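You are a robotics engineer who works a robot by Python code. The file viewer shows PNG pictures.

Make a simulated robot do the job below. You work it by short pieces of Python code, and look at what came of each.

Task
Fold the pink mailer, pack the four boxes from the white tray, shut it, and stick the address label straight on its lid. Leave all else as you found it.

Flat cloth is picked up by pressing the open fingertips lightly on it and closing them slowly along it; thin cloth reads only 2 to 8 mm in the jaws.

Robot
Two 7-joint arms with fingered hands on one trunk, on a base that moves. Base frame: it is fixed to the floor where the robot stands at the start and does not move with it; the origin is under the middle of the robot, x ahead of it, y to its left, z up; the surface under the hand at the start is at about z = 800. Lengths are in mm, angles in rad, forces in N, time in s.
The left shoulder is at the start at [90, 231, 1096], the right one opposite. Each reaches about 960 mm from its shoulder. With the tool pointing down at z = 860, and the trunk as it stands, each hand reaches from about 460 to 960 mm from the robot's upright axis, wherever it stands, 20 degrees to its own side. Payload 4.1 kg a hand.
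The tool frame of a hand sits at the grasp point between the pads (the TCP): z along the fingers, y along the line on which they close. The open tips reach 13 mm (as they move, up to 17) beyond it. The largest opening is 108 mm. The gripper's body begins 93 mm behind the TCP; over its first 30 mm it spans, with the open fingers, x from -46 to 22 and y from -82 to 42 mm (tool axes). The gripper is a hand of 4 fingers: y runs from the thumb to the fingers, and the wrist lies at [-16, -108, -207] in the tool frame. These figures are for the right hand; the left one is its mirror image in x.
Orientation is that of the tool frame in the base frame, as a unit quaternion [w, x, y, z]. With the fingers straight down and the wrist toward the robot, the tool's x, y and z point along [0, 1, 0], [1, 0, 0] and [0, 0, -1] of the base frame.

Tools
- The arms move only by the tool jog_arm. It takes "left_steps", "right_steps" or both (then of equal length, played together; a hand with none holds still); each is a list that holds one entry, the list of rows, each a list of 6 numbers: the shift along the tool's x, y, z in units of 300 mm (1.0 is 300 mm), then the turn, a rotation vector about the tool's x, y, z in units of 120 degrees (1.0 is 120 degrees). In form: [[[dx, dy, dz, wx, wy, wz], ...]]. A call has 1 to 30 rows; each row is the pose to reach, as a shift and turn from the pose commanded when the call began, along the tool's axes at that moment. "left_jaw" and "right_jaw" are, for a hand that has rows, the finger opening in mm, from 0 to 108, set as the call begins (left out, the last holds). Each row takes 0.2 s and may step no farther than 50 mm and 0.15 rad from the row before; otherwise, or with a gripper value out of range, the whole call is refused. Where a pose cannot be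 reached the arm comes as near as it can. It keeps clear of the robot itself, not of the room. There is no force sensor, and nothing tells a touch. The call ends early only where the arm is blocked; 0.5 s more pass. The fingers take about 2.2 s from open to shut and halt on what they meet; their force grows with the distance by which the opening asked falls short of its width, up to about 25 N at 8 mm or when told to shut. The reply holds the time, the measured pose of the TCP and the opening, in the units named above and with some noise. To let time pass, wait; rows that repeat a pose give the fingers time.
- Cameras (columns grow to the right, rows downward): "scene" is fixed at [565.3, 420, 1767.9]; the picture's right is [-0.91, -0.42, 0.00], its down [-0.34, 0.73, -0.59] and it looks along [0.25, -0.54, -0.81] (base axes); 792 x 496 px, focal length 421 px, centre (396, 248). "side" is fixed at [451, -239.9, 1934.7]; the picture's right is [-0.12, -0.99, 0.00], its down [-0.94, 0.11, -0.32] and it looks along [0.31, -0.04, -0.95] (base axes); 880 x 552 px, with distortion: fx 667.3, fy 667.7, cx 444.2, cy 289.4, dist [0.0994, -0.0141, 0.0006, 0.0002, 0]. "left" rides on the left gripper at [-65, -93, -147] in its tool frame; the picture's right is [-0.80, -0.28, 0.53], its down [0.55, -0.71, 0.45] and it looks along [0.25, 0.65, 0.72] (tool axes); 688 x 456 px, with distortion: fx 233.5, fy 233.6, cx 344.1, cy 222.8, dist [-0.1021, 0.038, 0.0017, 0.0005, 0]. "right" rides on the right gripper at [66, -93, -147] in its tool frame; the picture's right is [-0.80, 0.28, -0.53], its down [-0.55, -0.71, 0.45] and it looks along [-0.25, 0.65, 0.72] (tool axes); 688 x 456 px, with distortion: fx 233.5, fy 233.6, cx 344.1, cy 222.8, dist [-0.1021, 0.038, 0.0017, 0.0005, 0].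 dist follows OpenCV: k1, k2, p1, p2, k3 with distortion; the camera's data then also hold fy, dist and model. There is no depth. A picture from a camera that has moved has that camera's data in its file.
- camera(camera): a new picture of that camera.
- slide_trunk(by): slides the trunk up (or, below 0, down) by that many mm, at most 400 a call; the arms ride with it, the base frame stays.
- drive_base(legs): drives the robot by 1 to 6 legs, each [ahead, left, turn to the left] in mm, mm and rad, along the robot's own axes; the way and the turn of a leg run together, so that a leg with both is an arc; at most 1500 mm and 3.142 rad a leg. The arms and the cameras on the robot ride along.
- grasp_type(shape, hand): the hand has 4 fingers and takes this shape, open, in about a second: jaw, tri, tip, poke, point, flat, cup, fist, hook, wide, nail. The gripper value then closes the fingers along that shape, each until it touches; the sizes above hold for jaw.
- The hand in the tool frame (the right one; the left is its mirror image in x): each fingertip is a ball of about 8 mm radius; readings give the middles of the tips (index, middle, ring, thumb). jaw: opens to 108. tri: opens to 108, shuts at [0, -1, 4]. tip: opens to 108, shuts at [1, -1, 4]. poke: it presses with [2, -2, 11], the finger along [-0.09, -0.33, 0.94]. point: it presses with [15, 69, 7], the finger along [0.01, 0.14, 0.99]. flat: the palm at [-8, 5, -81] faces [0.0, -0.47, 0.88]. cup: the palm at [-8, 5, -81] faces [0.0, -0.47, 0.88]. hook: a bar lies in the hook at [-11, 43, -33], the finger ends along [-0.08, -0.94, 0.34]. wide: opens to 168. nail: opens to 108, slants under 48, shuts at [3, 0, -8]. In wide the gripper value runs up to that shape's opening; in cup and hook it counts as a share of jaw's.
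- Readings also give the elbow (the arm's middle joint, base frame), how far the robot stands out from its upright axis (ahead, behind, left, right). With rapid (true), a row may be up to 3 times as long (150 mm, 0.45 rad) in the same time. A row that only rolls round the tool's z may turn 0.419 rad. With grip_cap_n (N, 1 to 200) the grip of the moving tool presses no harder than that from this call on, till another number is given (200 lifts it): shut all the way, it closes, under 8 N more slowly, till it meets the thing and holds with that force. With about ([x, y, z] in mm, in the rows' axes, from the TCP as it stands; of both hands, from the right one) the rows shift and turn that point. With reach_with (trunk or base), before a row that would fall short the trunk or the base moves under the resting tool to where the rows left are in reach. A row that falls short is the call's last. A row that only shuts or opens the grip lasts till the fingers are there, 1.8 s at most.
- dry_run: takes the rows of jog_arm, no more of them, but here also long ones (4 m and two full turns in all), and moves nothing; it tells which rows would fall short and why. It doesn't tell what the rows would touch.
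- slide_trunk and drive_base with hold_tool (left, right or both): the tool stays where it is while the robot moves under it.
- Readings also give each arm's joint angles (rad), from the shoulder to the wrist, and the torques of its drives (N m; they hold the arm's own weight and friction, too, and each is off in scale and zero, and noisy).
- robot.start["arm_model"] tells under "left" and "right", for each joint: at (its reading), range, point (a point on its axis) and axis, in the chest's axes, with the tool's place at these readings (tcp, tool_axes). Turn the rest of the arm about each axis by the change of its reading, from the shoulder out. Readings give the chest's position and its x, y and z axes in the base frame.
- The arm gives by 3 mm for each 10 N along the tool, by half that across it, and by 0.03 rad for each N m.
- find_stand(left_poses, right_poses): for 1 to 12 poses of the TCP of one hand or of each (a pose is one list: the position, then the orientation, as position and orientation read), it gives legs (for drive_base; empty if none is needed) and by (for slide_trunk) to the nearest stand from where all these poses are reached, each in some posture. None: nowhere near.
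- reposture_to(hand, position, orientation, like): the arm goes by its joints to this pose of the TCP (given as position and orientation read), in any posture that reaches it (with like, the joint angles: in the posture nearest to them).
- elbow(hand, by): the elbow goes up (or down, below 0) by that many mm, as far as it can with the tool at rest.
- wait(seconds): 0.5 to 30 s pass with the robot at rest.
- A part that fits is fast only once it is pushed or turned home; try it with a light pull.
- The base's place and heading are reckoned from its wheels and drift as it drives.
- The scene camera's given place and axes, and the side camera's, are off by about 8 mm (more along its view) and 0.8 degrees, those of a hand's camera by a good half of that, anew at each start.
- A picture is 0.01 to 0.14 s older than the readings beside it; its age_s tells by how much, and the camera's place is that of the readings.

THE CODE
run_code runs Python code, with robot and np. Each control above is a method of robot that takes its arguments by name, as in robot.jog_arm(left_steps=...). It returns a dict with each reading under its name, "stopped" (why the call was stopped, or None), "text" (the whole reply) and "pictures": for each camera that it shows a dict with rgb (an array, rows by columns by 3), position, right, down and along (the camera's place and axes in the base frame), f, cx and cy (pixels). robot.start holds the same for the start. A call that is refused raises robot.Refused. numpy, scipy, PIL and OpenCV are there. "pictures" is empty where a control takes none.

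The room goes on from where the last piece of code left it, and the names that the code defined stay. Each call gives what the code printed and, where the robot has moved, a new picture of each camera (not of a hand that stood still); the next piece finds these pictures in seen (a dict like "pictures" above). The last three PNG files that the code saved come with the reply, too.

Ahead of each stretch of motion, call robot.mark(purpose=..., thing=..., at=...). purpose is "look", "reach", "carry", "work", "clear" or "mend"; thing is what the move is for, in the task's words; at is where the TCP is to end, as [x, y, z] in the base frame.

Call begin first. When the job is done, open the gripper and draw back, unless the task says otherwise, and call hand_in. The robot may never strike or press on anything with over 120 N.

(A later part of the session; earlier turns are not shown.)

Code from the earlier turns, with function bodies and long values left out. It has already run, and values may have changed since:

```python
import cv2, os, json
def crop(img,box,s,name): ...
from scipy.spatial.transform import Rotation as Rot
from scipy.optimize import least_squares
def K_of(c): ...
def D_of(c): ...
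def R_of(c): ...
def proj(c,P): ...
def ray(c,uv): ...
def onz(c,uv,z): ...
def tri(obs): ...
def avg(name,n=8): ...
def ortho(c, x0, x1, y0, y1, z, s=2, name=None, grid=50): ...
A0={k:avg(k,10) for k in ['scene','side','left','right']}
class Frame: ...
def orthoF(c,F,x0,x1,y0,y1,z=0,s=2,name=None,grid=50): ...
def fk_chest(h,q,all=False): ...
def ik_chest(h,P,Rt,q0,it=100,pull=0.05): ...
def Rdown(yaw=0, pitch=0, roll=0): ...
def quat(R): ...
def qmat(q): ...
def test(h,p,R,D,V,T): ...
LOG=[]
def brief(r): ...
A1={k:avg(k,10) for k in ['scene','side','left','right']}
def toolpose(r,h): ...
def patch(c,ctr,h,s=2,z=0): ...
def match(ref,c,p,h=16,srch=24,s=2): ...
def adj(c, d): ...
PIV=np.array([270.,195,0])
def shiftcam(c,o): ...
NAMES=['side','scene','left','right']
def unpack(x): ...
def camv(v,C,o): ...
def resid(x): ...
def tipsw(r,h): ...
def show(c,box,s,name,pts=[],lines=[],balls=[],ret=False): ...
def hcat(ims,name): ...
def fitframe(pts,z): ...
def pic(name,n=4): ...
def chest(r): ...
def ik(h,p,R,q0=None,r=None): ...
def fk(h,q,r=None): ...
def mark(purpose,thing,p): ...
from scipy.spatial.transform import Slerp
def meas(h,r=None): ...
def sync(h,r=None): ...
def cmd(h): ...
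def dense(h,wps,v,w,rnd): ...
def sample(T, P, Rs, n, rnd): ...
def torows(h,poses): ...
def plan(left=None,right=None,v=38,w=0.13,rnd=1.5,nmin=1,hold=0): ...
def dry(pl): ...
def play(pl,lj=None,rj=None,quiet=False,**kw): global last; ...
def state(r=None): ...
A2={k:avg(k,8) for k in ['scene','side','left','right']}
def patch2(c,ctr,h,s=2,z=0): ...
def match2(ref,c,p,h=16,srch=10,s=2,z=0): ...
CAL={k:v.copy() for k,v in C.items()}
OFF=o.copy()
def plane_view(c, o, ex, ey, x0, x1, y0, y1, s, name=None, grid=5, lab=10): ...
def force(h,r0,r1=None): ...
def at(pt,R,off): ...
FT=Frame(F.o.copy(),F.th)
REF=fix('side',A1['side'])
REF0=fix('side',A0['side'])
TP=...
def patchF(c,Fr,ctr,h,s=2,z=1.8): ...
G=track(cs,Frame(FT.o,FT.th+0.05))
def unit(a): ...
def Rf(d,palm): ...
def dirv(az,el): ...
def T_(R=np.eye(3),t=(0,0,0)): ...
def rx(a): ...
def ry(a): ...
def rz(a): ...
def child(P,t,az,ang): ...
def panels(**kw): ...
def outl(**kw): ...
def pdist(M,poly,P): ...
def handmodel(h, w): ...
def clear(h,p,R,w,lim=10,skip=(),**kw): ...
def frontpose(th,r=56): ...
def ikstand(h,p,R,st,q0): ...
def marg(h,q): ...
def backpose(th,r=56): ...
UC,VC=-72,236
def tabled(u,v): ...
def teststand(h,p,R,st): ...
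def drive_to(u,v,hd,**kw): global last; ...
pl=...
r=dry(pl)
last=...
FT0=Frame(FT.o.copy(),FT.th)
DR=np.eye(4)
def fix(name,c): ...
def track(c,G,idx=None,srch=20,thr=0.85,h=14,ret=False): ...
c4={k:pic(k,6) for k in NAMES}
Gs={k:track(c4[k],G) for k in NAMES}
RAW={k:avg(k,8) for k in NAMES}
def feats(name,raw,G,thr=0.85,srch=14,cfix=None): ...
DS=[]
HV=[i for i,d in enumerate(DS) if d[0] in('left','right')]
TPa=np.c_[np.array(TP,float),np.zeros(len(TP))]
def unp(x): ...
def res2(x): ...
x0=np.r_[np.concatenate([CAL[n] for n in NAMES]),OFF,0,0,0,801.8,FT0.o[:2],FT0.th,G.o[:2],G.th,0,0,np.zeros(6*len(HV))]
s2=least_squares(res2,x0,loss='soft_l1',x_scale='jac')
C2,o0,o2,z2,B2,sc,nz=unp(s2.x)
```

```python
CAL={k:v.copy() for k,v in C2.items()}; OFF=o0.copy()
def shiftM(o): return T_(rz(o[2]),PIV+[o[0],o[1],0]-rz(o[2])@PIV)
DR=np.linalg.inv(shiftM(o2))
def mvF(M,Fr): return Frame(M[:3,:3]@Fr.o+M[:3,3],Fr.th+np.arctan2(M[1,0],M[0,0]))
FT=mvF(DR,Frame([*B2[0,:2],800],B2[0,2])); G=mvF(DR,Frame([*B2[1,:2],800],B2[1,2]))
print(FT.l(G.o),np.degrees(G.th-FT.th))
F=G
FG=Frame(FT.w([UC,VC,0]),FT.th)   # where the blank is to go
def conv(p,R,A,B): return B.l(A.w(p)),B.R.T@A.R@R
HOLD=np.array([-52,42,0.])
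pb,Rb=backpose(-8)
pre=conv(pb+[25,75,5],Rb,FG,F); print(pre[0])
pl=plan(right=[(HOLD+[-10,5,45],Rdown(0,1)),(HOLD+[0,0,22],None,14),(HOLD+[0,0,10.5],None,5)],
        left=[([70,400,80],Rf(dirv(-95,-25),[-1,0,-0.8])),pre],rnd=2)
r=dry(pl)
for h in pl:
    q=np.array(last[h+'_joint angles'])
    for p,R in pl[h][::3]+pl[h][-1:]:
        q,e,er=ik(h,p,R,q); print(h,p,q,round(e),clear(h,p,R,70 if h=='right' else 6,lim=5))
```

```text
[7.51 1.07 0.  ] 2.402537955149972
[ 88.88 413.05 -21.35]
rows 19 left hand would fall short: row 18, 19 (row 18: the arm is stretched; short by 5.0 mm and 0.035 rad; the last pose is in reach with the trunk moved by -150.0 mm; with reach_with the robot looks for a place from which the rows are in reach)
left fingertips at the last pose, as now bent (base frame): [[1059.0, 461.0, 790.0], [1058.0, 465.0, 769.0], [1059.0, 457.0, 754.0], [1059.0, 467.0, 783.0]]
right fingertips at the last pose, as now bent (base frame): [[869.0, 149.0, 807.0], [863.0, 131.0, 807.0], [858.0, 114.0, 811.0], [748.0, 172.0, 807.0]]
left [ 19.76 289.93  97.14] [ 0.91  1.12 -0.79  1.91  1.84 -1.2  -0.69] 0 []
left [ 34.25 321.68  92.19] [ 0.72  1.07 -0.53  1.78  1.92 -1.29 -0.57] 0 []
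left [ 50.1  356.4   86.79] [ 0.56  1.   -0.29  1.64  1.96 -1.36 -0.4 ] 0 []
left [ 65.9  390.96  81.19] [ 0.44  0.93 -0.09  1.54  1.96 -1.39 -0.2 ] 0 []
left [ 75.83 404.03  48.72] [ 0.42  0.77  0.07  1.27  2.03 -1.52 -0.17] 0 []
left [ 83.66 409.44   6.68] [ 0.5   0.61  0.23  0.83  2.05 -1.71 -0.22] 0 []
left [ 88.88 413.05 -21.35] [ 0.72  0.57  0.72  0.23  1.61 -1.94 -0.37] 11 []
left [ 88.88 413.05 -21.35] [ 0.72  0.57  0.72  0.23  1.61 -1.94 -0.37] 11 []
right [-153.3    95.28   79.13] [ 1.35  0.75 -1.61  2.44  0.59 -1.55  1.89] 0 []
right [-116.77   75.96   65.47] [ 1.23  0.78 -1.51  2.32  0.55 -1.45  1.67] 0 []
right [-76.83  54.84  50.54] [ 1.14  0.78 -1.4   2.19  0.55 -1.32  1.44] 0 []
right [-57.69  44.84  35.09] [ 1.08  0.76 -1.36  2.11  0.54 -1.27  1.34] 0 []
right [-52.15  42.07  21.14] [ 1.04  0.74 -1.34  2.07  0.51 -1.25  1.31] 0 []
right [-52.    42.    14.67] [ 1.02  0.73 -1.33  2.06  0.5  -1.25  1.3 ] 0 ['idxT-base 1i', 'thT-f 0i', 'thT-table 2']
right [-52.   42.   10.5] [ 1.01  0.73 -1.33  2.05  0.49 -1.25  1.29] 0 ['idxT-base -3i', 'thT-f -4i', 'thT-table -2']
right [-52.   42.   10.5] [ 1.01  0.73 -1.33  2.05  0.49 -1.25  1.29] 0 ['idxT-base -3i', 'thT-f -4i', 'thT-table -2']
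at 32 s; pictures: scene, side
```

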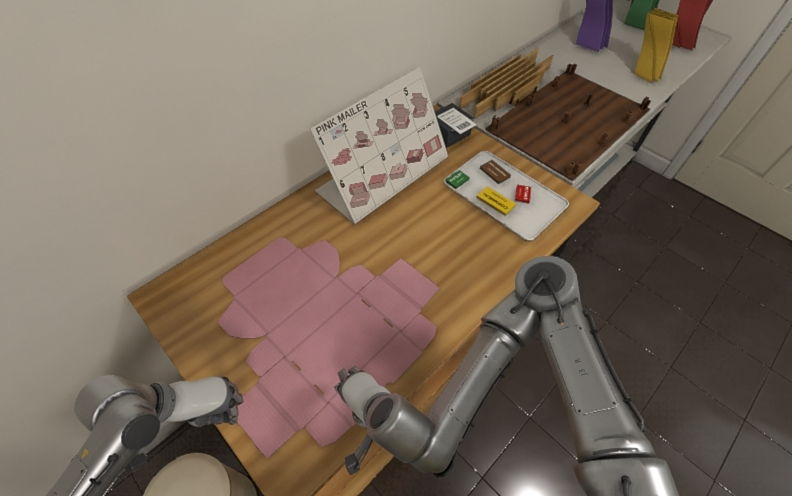

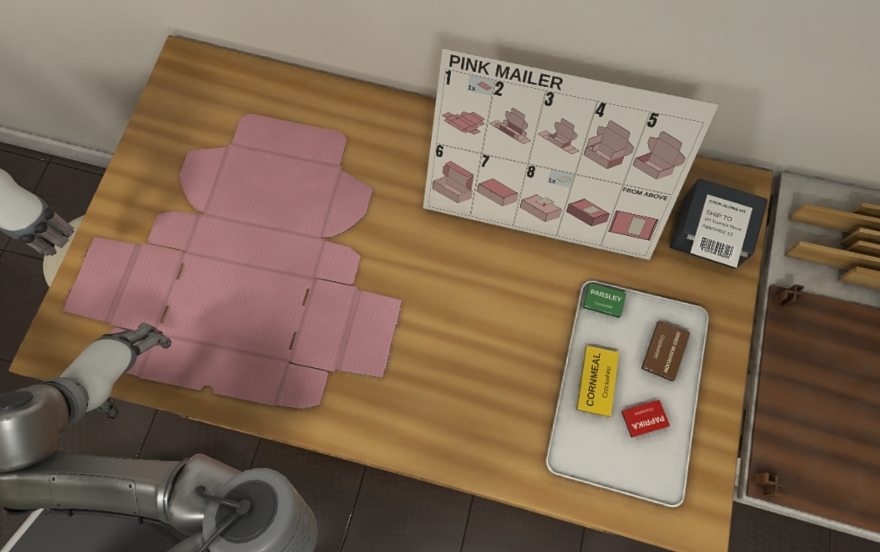

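```python
pb,Rb=backpose(-12)
pre=conv(pb+[-3,12,0],Rb,FG,F); print(pre[0],FT.l(F.w(pre[0])))
pl=plan(right=[(HOLD+[-10,5,45],Rdown(0,1)),(HOLD+[0,0,22],None,14),(HOLD+[0,0,10.5],None,5)],
        left=[([50,365,60],Rf(dirv(-93,-15),[-1,0,-0.6])),pre],rnd=2)
r=dry(pl)
h='left'; q=np.array(last[h+'_joint angles'])
for p,R in pl[h][::3]+pl[h][-1:]+[conv(*backpose(t),FG,F) for t in(0,30,60,90,125)]:
    q,e,er=ik(h,p,R,q); print(h,p,q,round(e),clear(h,p,R,6,lim=8))
if 'short' not in r['text']:
    mark('reach','pink mailer',HOLD+[0,0,11]); r0=last
    play(pl,lj=6,rj=70); print(force('right',r0)); print(F.l(tipsw(last,'right')))
```

```text
[ 56.97 351.33 -30.09] [ 49.7  354.48 -30.09]
rows 19 every row is in reach
left fingertips at the last pose, as now bent (base frame): [[1010.0, 413.0, 781.0], [1008.0, 416.0, 760.0], [1010.0, 409.0, 745.0], [1009.0, 418.0, 774.0]]
right fingertips at the last pose, as now bent (base frame): [[869.0, 149.0, 807.0], [863.0, 131.0, 807.0], [858.0, 114.0, 811.0], [748.0, 172.0, 807.0]]
left [ 19.13 288.75  96.74] [ 0.91  1.12 -0.78  1.91  1.84 -1.2  -0.69] 0 []
left [ 26.89 307.92  87.5 ] [ 0.71  1.04 -0.52  1.78  1.92 -1.28 -0.59] 0 []
left [ 35.37 328.87  77.41] [ 0.54  0.93 -0.27  1.66  1.96 -1.35 -0.44] 0 []
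left [ 43.86 349.83  67.31] [ 0.41  0.82 -0.06  1.58  1.96 -1.37 -0.25] 0 []
left [ 50.97 362.97  47.08] [ 0.33  0.69  0.1   1.47  1.96 -1.41 -0.1 ] 0 []
left [ 54.58 356.02   0.83] [ 0.37  0.51  0.23  1.12  2.03 -1.57 -0.13] 0 []
left [ 56.97 351.33 -30.09] [ 0.46  0.43  0.35  0.79  2.03 -1.7  -0.16] 0 []
left [ 56.97 351.33 -30.09] [ 0.46  0.43  0.35  0.79  2.03 -1.7  -0.16] 0 []
left [ 62.55 339.09 -18.64] [ 0.46  0.41  0.35  0.84  2.03 -1.67 -0.12] 0 ['ringT-table 3']
left [ 60.45 340.97  11.37] [ 0.41  0.49  0.23  1.08  2.03 -1.59  0.01] 0 ['midT-table 6']
left [ 49.09 342.99  33.57] [ 0.39  0.6   0.11  1.26  2.03 -1.53  0.06] 0 []
left [ 28.42 345.07  49.23] [ 0.38  0.71 -0.    1.43  2.03 -1.48  0.06] 0 []
left [ -4.37 347.29  50.8 ] [ 0.37  0.84 -0.14  1.62  2.01 -1.42  0.01] 0 []
left at [ 56.02 351.93 -28.4 ] off [-0.94  0.6   1.69] rot [-0.07  0.03 -0.11] w 5.8 
   q [ 0.47  0.6  -0.1   0.74  2.47 -1.57 -0.3 ] tq [17.93 14.09  3.85  8.25  1.45 -0.43  0.15] 
   tips [[-7.8, 10.9, 4.0], [9.6, 11.9, 5.3], [26.3, 11.5, -0.6], [-0.9, -10.8, 3.0]]
right at [-52.71  41.23  14.5 ] off [-0.71 -0.77  4.  ] rot [-0.1   0.08 -0.06] w 68.8 
   q [ 1.28  0.79 -1.64  2.08  0.52 -1.1   1.55] tq [15.    3.91  4.54  2.18  0.2   0.16 -0.18] 
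   tips [[8.0, 41.9, 4.2], [-9.7, 43.9, 4.3], [-27.3, 44.5, -0.5], [-5.2, -43.5, 1.4]]
[  1.23   0.82 -11.38]
[[-10.74  49.18  10.96]
 [ -8.76  31.48  10.92]
 [ -8.25  13.89  15.76]
 [-96.19  36.08  12.41]]
at 36 s; pictures: scene, right, left, side
```

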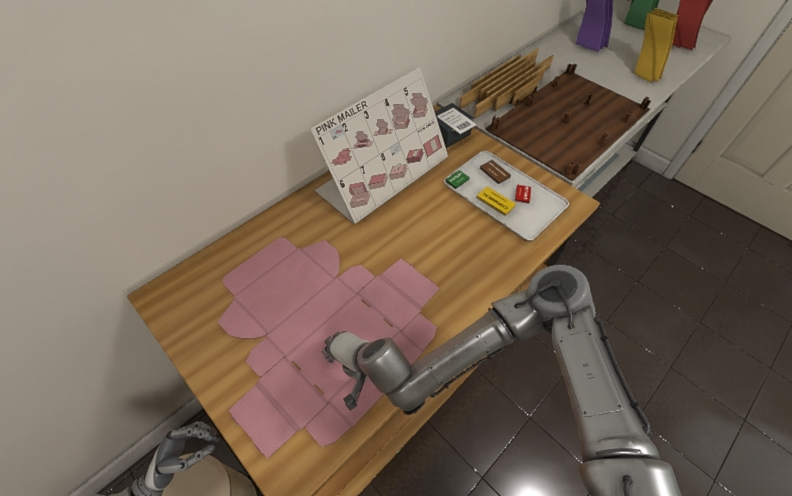

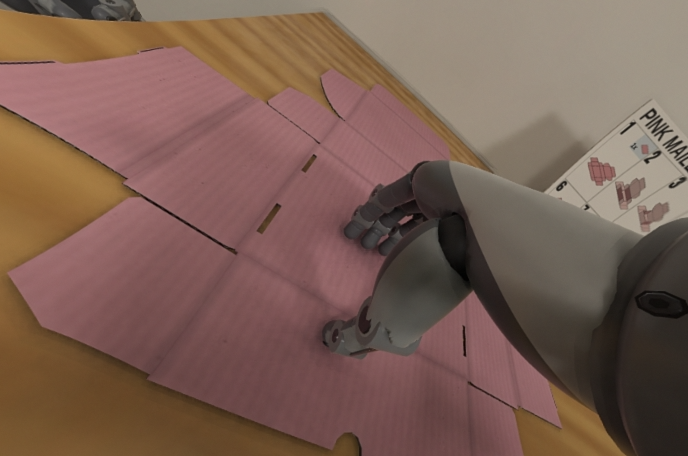

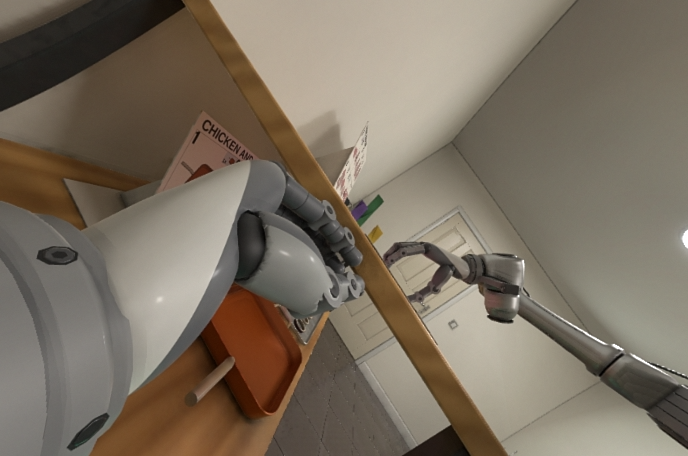

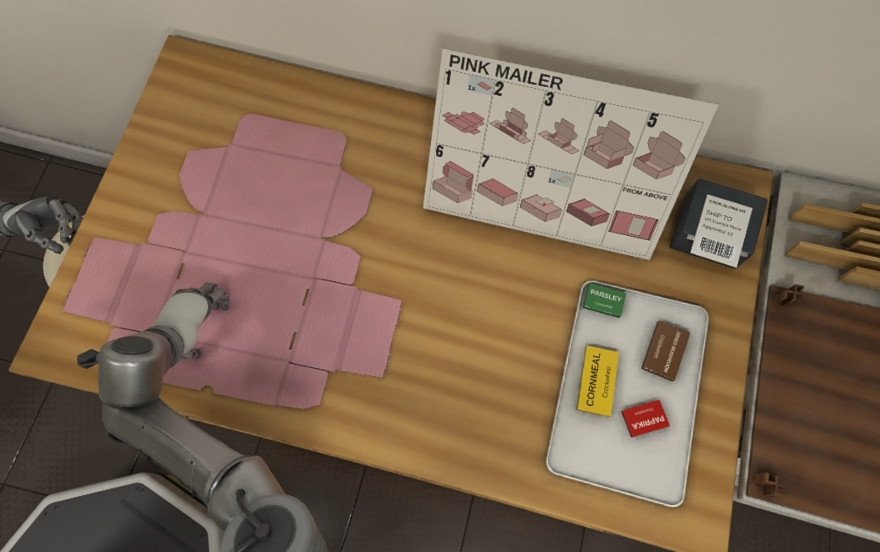

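```python
p,R=cmd('right'); R1=Rdown(0,2.2); p1=at(p+R@[0,43,12],R1,[0,43,12])
tg=conv(p1,R1,FG,F)
pl=plan(right=[(p1,R1,3),(*tg,22)],rnd=2)
r=dry(pl)
if 'short' not in r['text']:
    mark('carry','pink mailer',tg[0]); play(pl); print(force('right',r0))
    G=track(pic('scene',4),FG); track(pic('side',4),FG); track(pic('right',4),FG)
```

```text
rows 14 every row is in reach
right fingertips at the last pose, as now bent (base frame): [[860.0, 401.0, 807.0], [855.0, 384.0, 807.0], [850.0, 368.0, 811.0], [775.0, 419.0, 806.0]]
left at [ 57.51 350.95 -29.6 ] off [ 0.54 -0.39  0.49] rot [ 0.06  0.01 -0.05] w 5.8 
   q [ 0.47  0.59 -0.1   0.73  2.47 -1.57 -0.3 ] tq [17.74 14.13  4.05  8.07  1.49 -0.52  0.15] 
   tips [[-7.8, 10.9, 4.0], [9.6, 11.9, 5.3], [26.3, 11.5, -0.6], [-0.9, -10.8, 3.0]]
right at [-121.84  280.72   17.2 ] off [-1.82 -1.49  7.61] rot [-0.08  1.03  0.37] w 69.6 
   q [ 1.31  0.23 -1.63  2.07  0.52 -1.6   1.87] tq [13.03 -0.95  4.66  3.68  0.19  1.16  0.25] 
   tips [[7.1, 43.5, 4.6], [-9.7, 43.9, 4.3], [-27.3, 44.5, -0.5], [-4.7, -41.0, 2.8]]
[ -0.52   5.77 -12.54]
too few
too few
too few
at 39 s; pictures: scene, right, side
```

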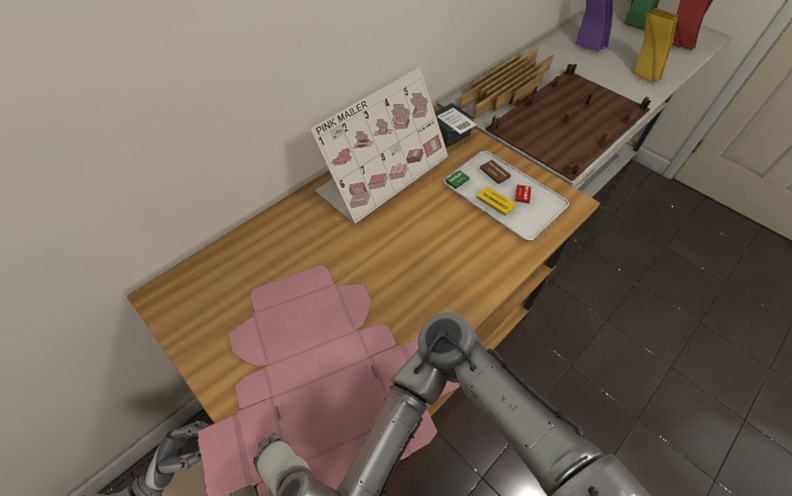

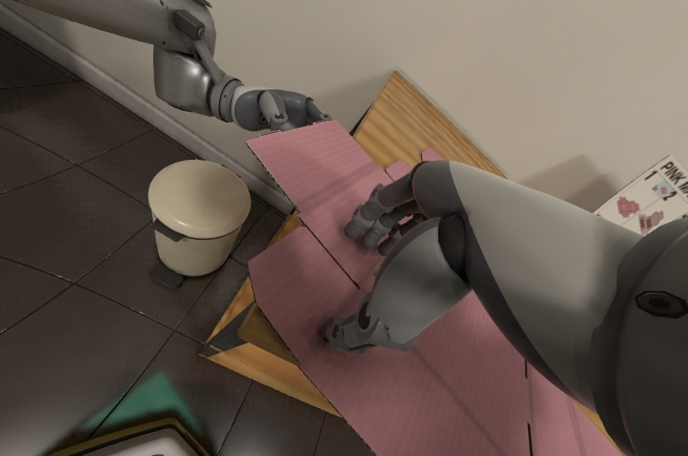

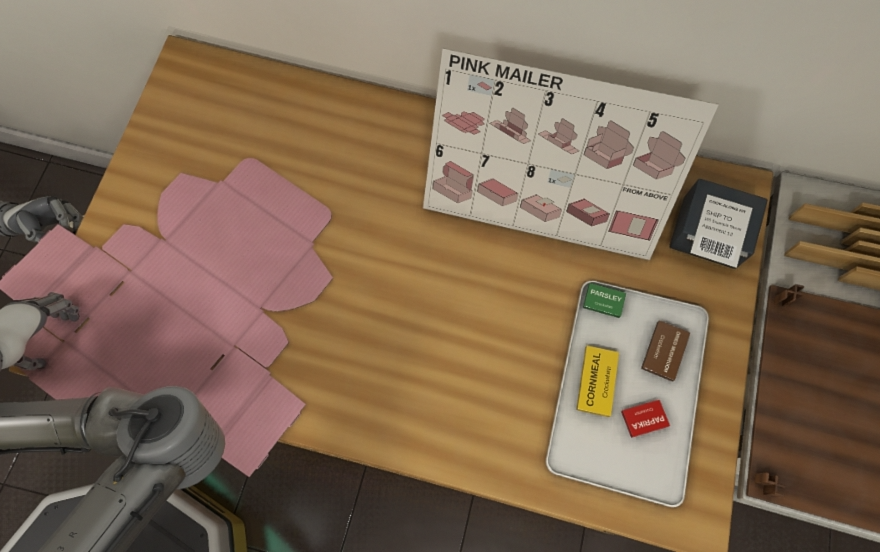

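```python
cs=pic('side',6); cc=pic('scene',6)
a=FT.l(onz(cs,[[117,288],[218,362]],801.8)); print(a)
d=a[0]-a[1]; th=np.arctan2(d[1],d[0])-np.pi/2; ctr=a.mean(0)-rz(np.degrees(th))@[40.5,0,0]
G=Frame(FT.w([ctr[0],ctr[1],0]),FT.th+th)
G=track(cs,G,thr=0.75); track(cc,G,thr=0.75)
F=G
show(cs,(0,120,400,500),3,'c1.png',lines=outl(),balls=tipsw(last,'right'))
print(F.l(tipsw(last,'right')), FT.l(tipsw(last,'right')))
print('table edge in blank frame',F.l(FT.w([[-191,319.5,0],[-191,0,0],[200,319.5,0]])))
```

```text
[[-13.82 208.6    1.8 ]
 [-94.96  -5.89   1.8 ]]
n 17 med 0.31 in table frame [-93.11 117.08] -20.65
n 15 med 0.27 in table frame [-92.84 116.89] -20.68
[[ -48.83  159.77   13.48]
 [ -42.43  144.23   13.82]
 [ -35.66  127.99   18.67]
 [-123.49  118.44   13.57]] [[ -82.45  283.81   13.48]
 [ -81.94  267.01   13.82]
 [ -81.33  249.42   18.67]
 [-166.89  271.47   13.57]]
table edge in blank frame [[-162.99  154.89    0.  ]
 [ -50.31 -144.08    0.  ]
 [ 202.88  292.79    0.  ]]
at 39 s; pictures: c1.png
```

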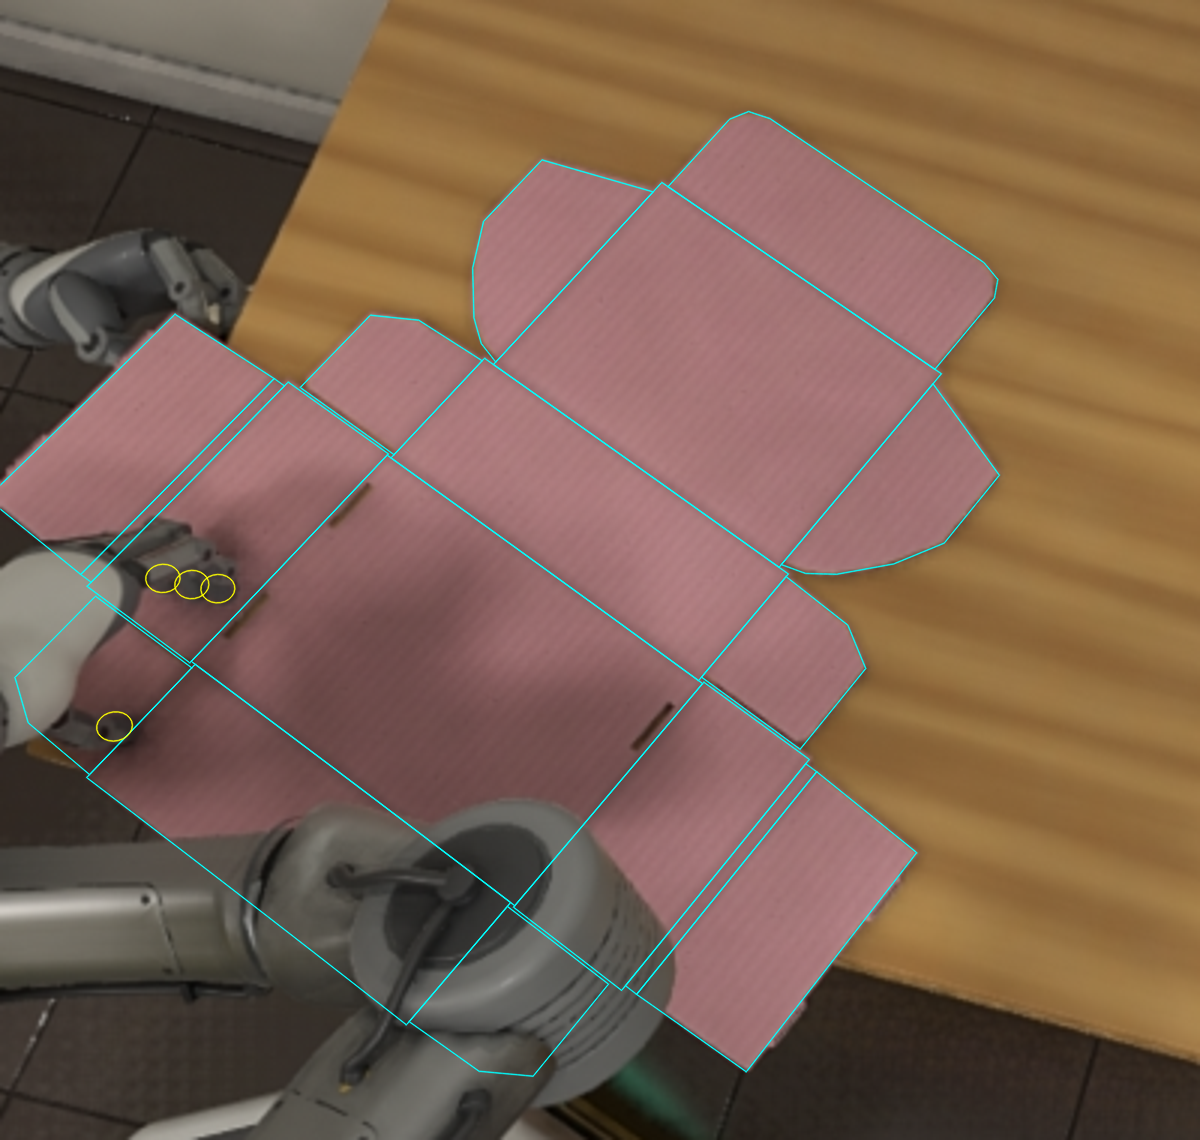

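```python
def Rzy(z,y):
    z=unit(z); y=np.array(y,float); y=unit(y-z*(y@z)); return np.c_[np.cross(y,z),y,z]
def check(pl,w={'left':6,'right':70},step=3,lim=6,skip=(),**kw):
    for h in pl:
        q=np.array(last[h+'_joint angles'])
        for i,(p,R) in enumerate(pl[h]):
            if i%step==0 or i==len(pl[h])-1:
                q,e,er=ik(h,p,R,q); print(h[0],i,p.round(0),q,round(e),clear(h,p,R,w[h],lim=lim,skip=skip,**kw))
print(cmd('left'))
Rp=Rzy(dirv(-70,0),[0,0,-1]); PP=np.array([-5,262,0.5])
p,R=cmd('left')
Rm=Slerp([0,1],Rot.from_matrix([R,Rp]))(0.25).as_matrix()
pl=plan(left=[(p+[-18,48,0],Rm),(PP+[-15,52,0],Rp),(PP,Rp,14)],rnd=1.5)
dry(pl); check(pl,{'left':40},2)
tg=conv(PP,Rp,FG,F); print(tg[0],ik('left',*tg))
```

```text
(array([ 49.91, 272.51, -30.09]), array([[ 0.09,  0.96, -0.26],
       [-0.23, -0.24, -0.94],
       [-0.97,  0.14,  0.2 ]]))
rows 19 every row is in reach
left fingertips at the last pose, as now bent (base frame): [[967.0, 441.0, 790.0], [950.0, 446.0, 790.0], [936.0, 457.0, 790.0], [961.0, 444.0, 812.0]]
l 0 [ 48. 277. -30.] [ 0.43  0.43  0.35  0.84  2.03 -1.67 -0.1 ] 0 []
l 2 [ 38. 304. -30.] [ 0.32  0.46  0.34  1.04  2.   -1.56  0.2 ] 0 []
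l 4 [ 28. 320. -28.] [ 0.21  0.5   0.31  1.24  1.94 -1.45  0.52] 0 []
l 6 [ 17. 319. -22.] [ 0.11  0.55  0.25  1.46  1.87 -1.33  0.87] 0 []
l 8 [  7. 317. -16.] [ 0.04  0.64  0.17  1.62  1.8  -1.25  1.21] 0 []
l 10 [ -3. 316. -10.] [-0.    0.77  0.07  1.75  1.78 -1.18  1.54] 0 []
l 12 [-13. 315.  -4.] [-0.    0.95 -0.06  1.83  1.8  -1.13  1.85] 0 []
l 14 [-17. 305.   0.] [ 0.04  1.08 -0.19  1.88  1.85 -1.07  2.04] 0 []
l 16 [-10. 279.   0.] [ 0.09  1.09 -0.28  1.92  1.82 -0.99  2.1 ] 0 []
l 18 [ -5. 262.   0.] [ 0.13  1.11 -0.34  1.94  1.81 -0.94  2.14] 0 []
[-119.27  362.12    0.5 ] (array([-0.49,  1.42, -0.09,  2.17,  2.  , -0.43,  2.08]), np.float64(0.002424168888220235), np.float64(5.883641106595808e-06))
at 39 s; pictures: scene, side
```

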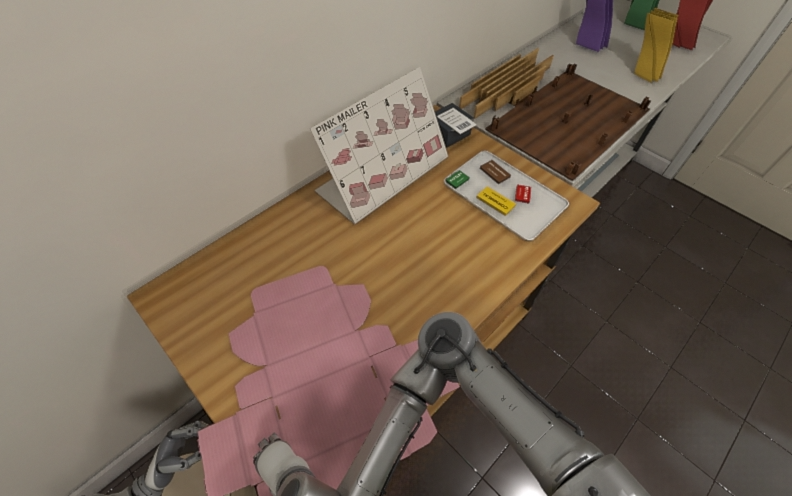

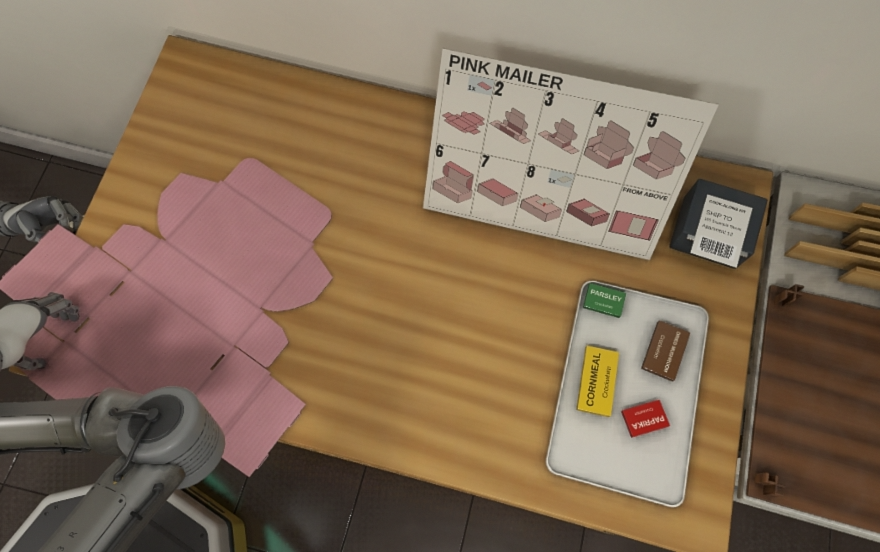

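```python
mark('mend','pink mailer',PP)
play(pl,lj=40,quiet=True)
c=pic('right',3); show(c,(140,20,400,220),4,'c1.png',lines=outl(),balls=tipsw(last,'left'))
def grip(h,w,n=1,**kw):
    global last
    last=robot.jog_arm(**{h+'_steps':[[[0.]*6]*n],h+'_jaw':w},**kw); LOG.append(last)
    if last['stopped']: print('STOPPED',last['stopped'])
grip('left',0); state(); print(F.l(tipsw(last,'left')))
```

```text
left at [ -5.95 262.35   1.8 ] off [-0.95  0.35  1.3 ] rot [ 0.   -0.    0.03] w 0.0 
   q [ 0.45  1.38 -0.87  1.94  2.18 -0.6   1.92] tq [12.78 16.74  8.56  3.55 -0.09  0.39  0.29] 
   tips [[-8.2, 4.8, 3.8], [10.1, 4.8, 4.5], [27.4, 4.7, 0.5], [-0.9, -8.7, 2.9]]
right at [-85.78 138.29  14.7 ] off [ 0.09 -1.31  5.11] rot [-0.28  0.75  0.21] w 71.6 
   q [ 1.31  0.23 -1.63  2.07  0.52 -1.6   1.88] tq [12.8  -1.59  4.1   4.2   0.39  0.98  0.17] 
   tips [[7.1, 43.5, 4.6], [-9.7, 43.9, 4.3], [-27.3, 44.5, -0.5], [-4.4, -43.7, 2.1]]
[[  3.05 261.59  -3.  ]
 [-13.9  254.66  -3.  ]
 [-31.52 252.49  -2.9 ]
 [ -4.11 259.93  10.5 ]]
at 46 s; pictures: scene, left, side, c1.png
```

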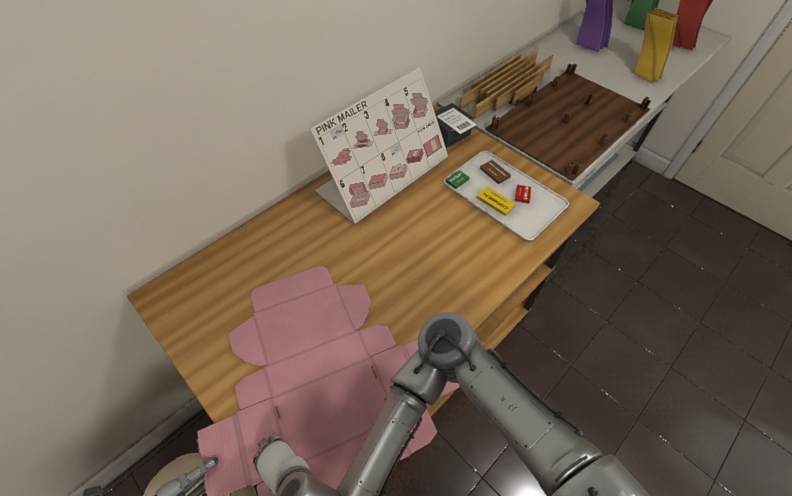

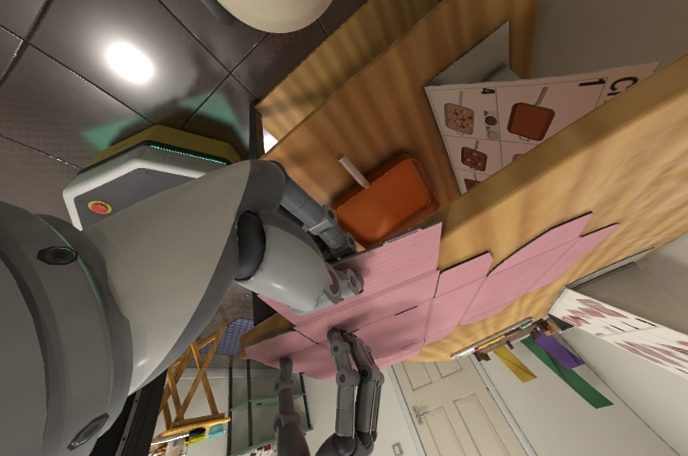

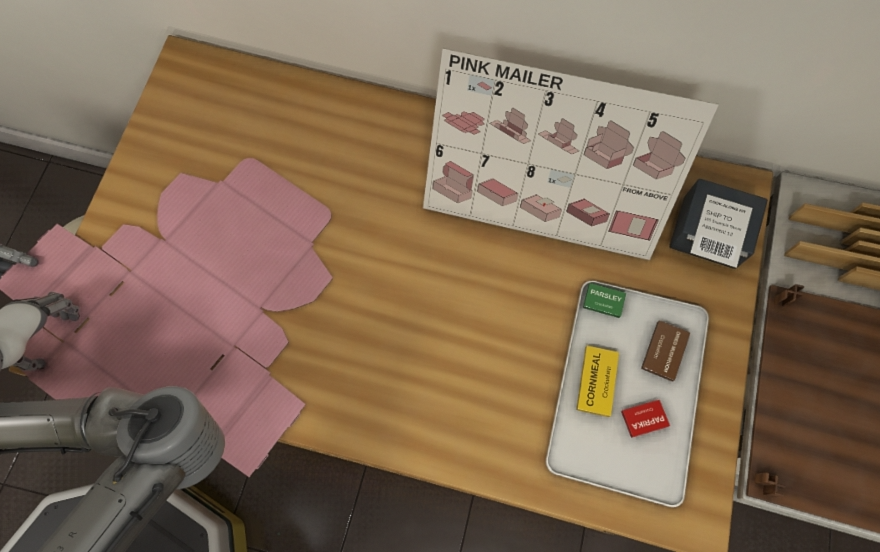

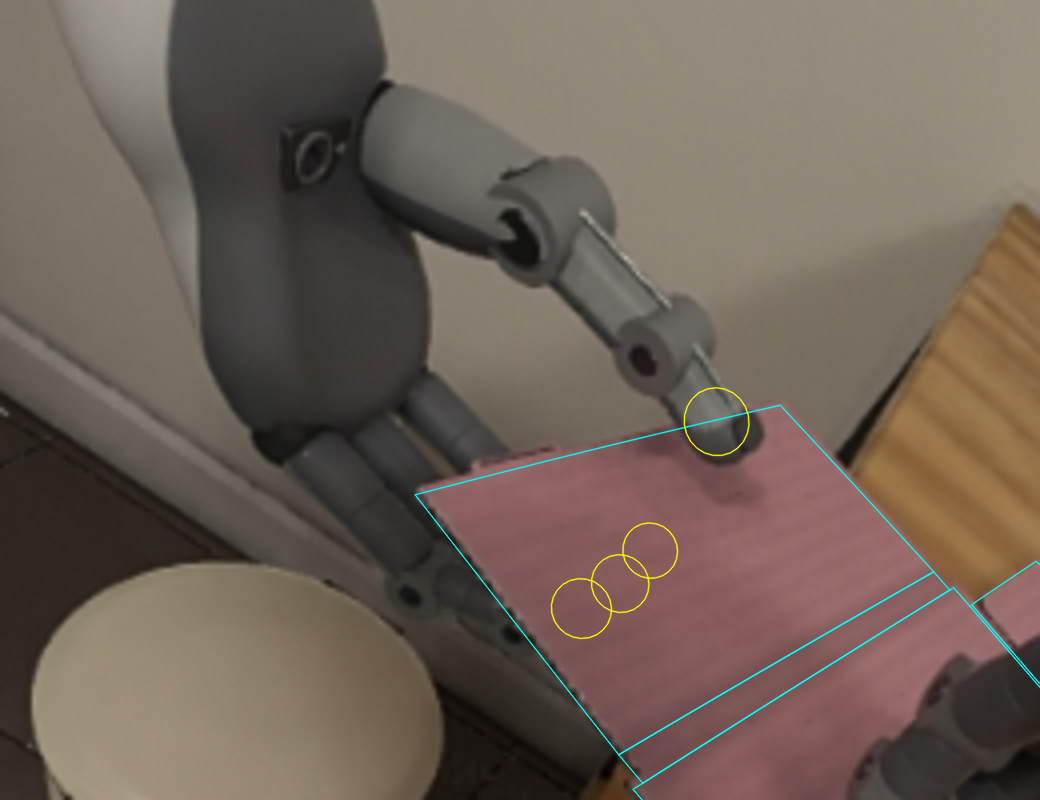

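```python
pr,Rr=cmd('right'); pL,RL=cmd('left')
tg=conv(pL,RL,FG,F)
mark('carry','pink mailer',tg[0])
pl=plan(right=[(pr+[0,0,22],Rr,11)],left=[(pL+[0,0,0.01],RL,0.005),(*tg,16)],w=0.05,rnd=1.5)
r=dry(pl)
if 'short' not in r['text']:
    play(pl)
    cc=pic('scene',4); cs=pic('side',4); cr=pic('right',4)
    G=track(cc,FG,thr=0.75); G2=track(cs,FG,thr=0.75); track(cr,FG,thr=0.75)
```

```text
rows 13 every row is in reach
left fingertips at the last pose, as now bent (base frame): [[949.0, 594.0, 796.0], [931.0, 594.0, 796.0], [914.0, 597.0, 796.0], [942.0, 595.0, 810.0]]
right fingertips at the last pose, as now bent (base frame): [[861.0, 401.0, 829.0], [855.0, 384.0, 829.0], [850.0, 368.0, 833.0], [776.0, 419.0, 828.0]]
left at [-119.37  362.67    1.  ] off [-0.1   0.55  0.5 ] rot [ 0.23 -0.02 -0.24] w 0.0 
   q [-0.3   1.64 -0.37  2.12  2.54 -0.3   1.64] tq [ 5.41 18.1   6.87  3.18  0.13  0.13  0.29] 
   tips [[-7.8, 5.7, 4.6], [10.8, 4.2, 2.8], [28.1, 2.5, 0.0], [-0.7, -8.0, 2.6]]
right at [-87.16 138.95  30.5 ] off [-1.28 -0.65 -1.09] rot [ 0.14  0.06 -0.04] w 70.3 
   q [ 1.33  0.23 -1.61  2.09  0.53 -1.63  1.89] tq [18.8   2.09  9.56  3.95 -1.51 -0.11  0.  ] 
   tips [[6.8, 41.8, 4.0], [-9.7, 43.9, 4.3], [-27.3, 44.5, -0.5], [-5.2, -43.7, 3.2]]
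too few
too few
too few
at 49 s; pictures: scene, right, left, side
```

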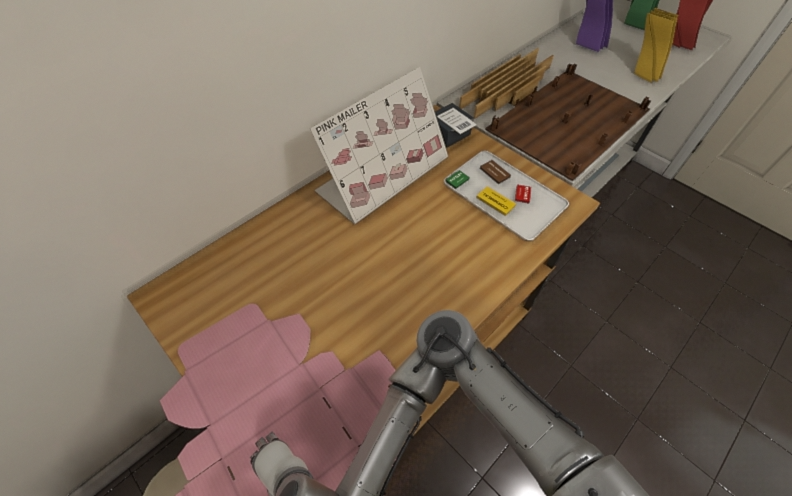

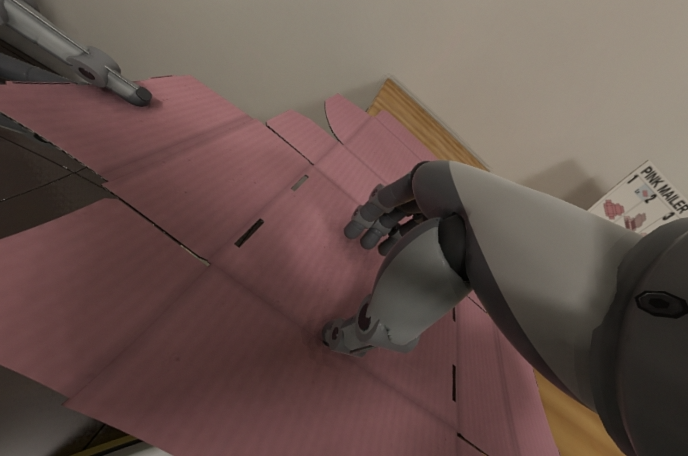

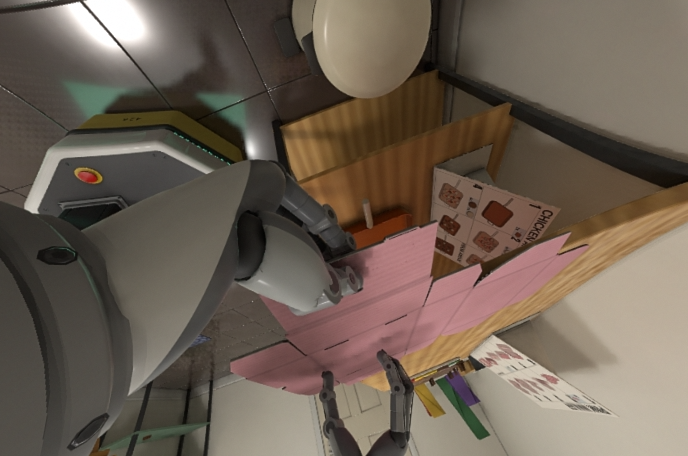

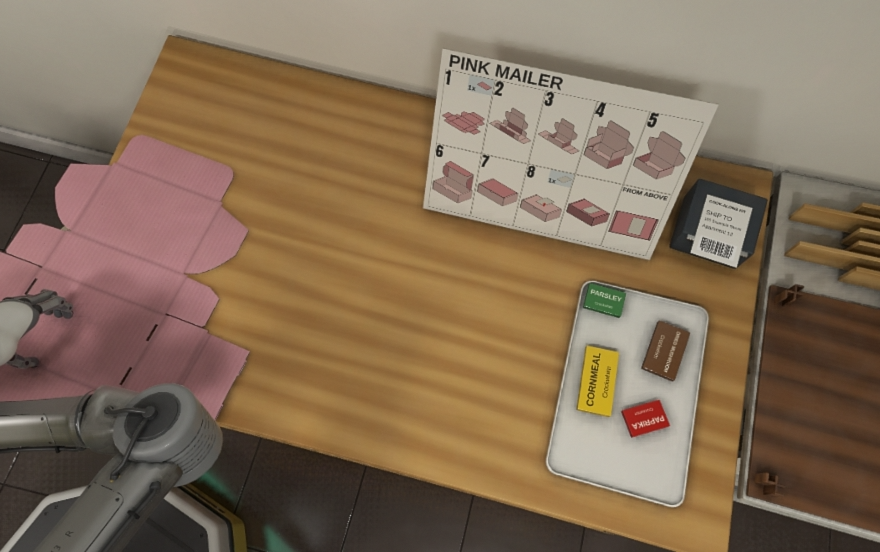

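```python
F=FG
show(cs,(0,100,300,450),3.5,'c1.png',lines=outl(),balls=tipsw(last,'right'))
show(cc,(120,280,440,496),4,'c2.png',lines=outl(),balls=tipsw(last,'right'))
show(cr,(0,0,688,456),2,'c3.png',lines=outl(),balls=tipsw(last,'left'))
```

```text
at 49 s; pictures: c1.png, c2.png, c3.png
```

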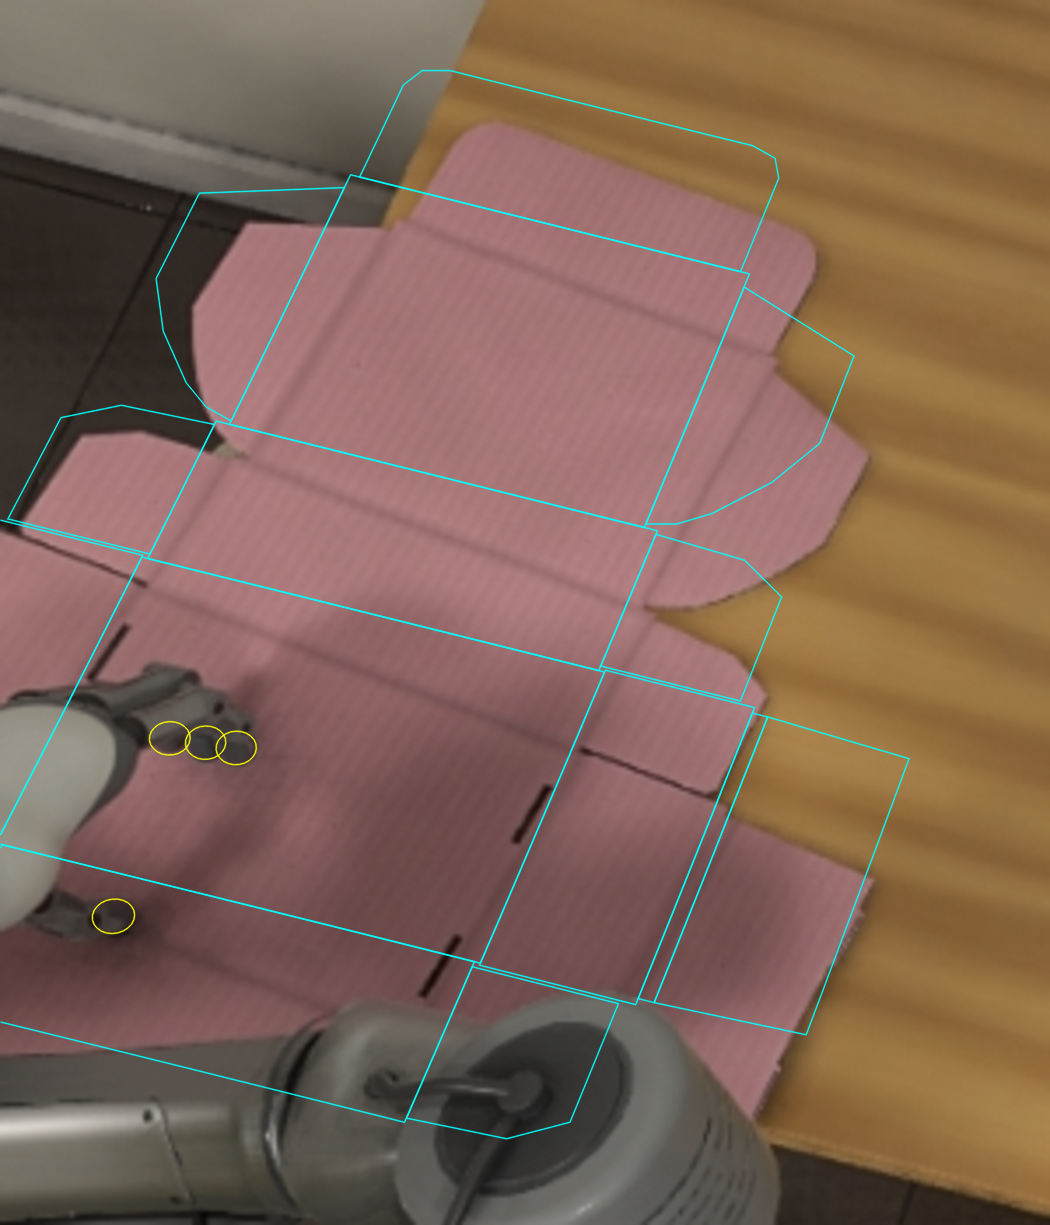

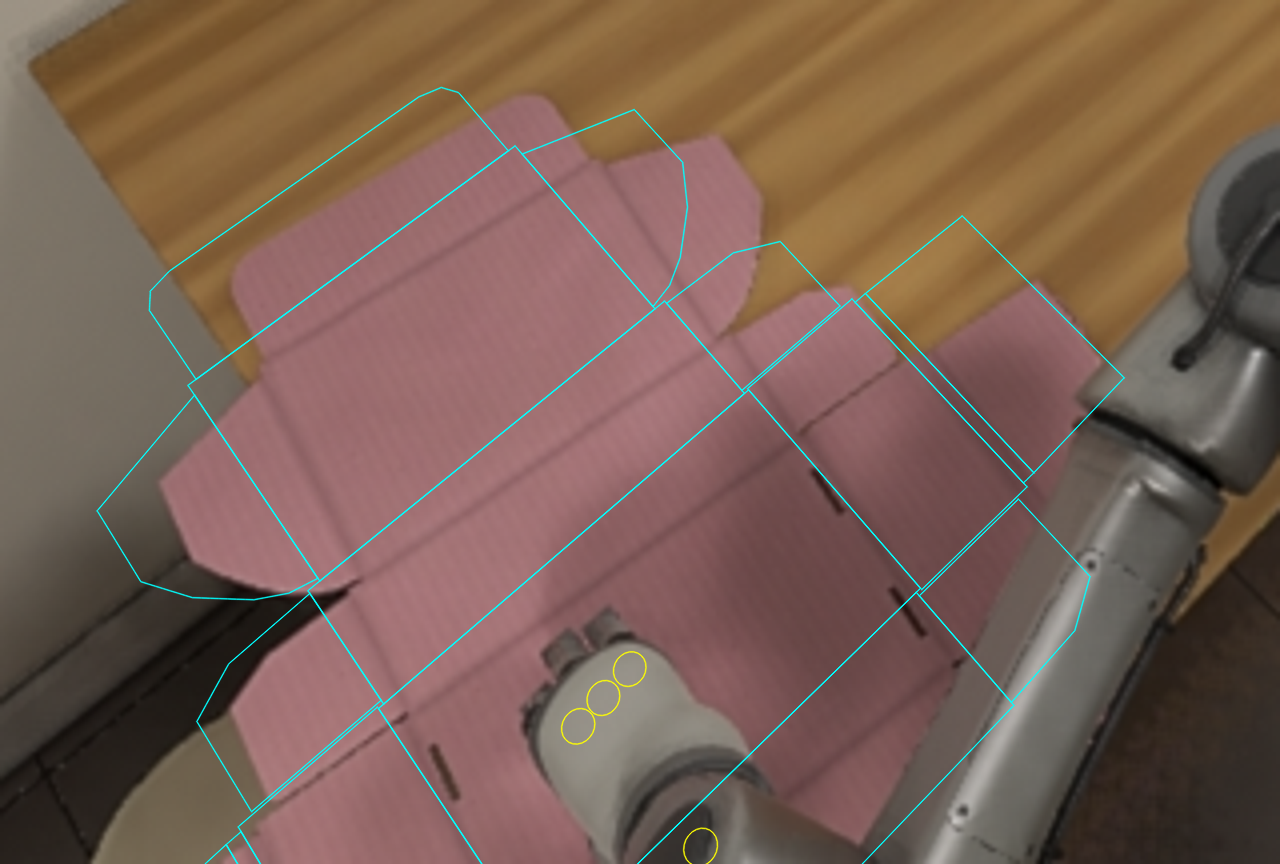

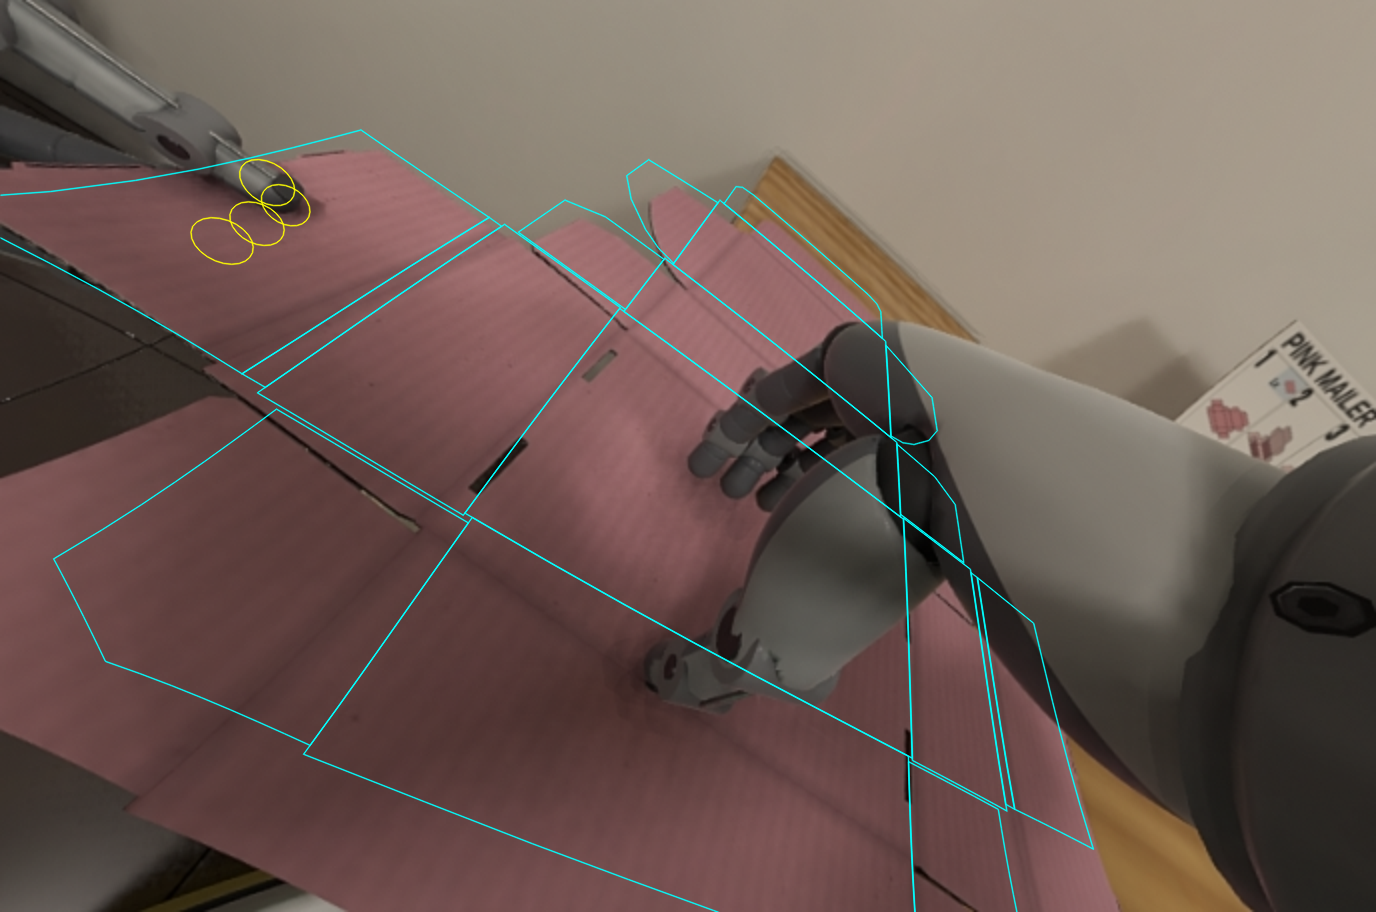

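```python
def px(box,s,p): return (np.array(p,float)+0.5)/s-0.5+box[:2]
bs=np.array([0,100]); bc=np.array([120,280])
for nm,a,b in[('slot RB',(532,814),(827,491)),('slot RF',(441,966),(909,612)),('slot LB',(110,651),(444,773)),('dustR',(868,458),(718,136)),('dustL',(246,224),(162,483)),('wingR',(873,880),(1037,282))]:
    p,e=tri([(cs,px(bs,3.5,a)),(cc,px(bc,4,b))]); print(nm,FT.l(p),e)
G=Frame(FT.w([-101,236,0]),FT.th-np.radians(6.5))
G=track(cs,G,thr=0.7); track(cc,G,thr=0.7)
print('table edge in blank frame',G.l(FT.w([[-191,319.5,0],[-191,0,0],[50,319.5,0]])))
```

```text
slot RB [-73.82 119.93   3.97] [array([ 0. , -0.1]), array([0., 0.])]
slot RF [-154.63  128.99    8.4 ] [array([-0. ,  0.2]), array([-0.1, -0.1])]
slot LB [-46.28 347.68   2.13] [array([0. , 0.2]), array([-0.1, -0.1])]
dustR [147.58  29.91   1.2 ] [array([-0. , -0.1]), array([0.1, 0. ])]
dustL [188.54 382.03   4.26] [array([0.1, 0.3]), array([-0.2, -0.1])]
wingR [-64.14 -49.08  -0.58] [array([-0. ,  0.2]), array([-0.1, -0.1])]
n 14 med 0.28 in table frame [-100.75  238.74] -6.92
n 15 med 0.56 in table frame [-100.71  238.51] -6.95
table edge in blank frame [[ -99.33   69.3     0.  ]
 [ -60.83 -247.88    0.  ]
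 [ 139.92   98.34    0.  ]]
at 49 s; pictures: none, as the robot has not moved
```

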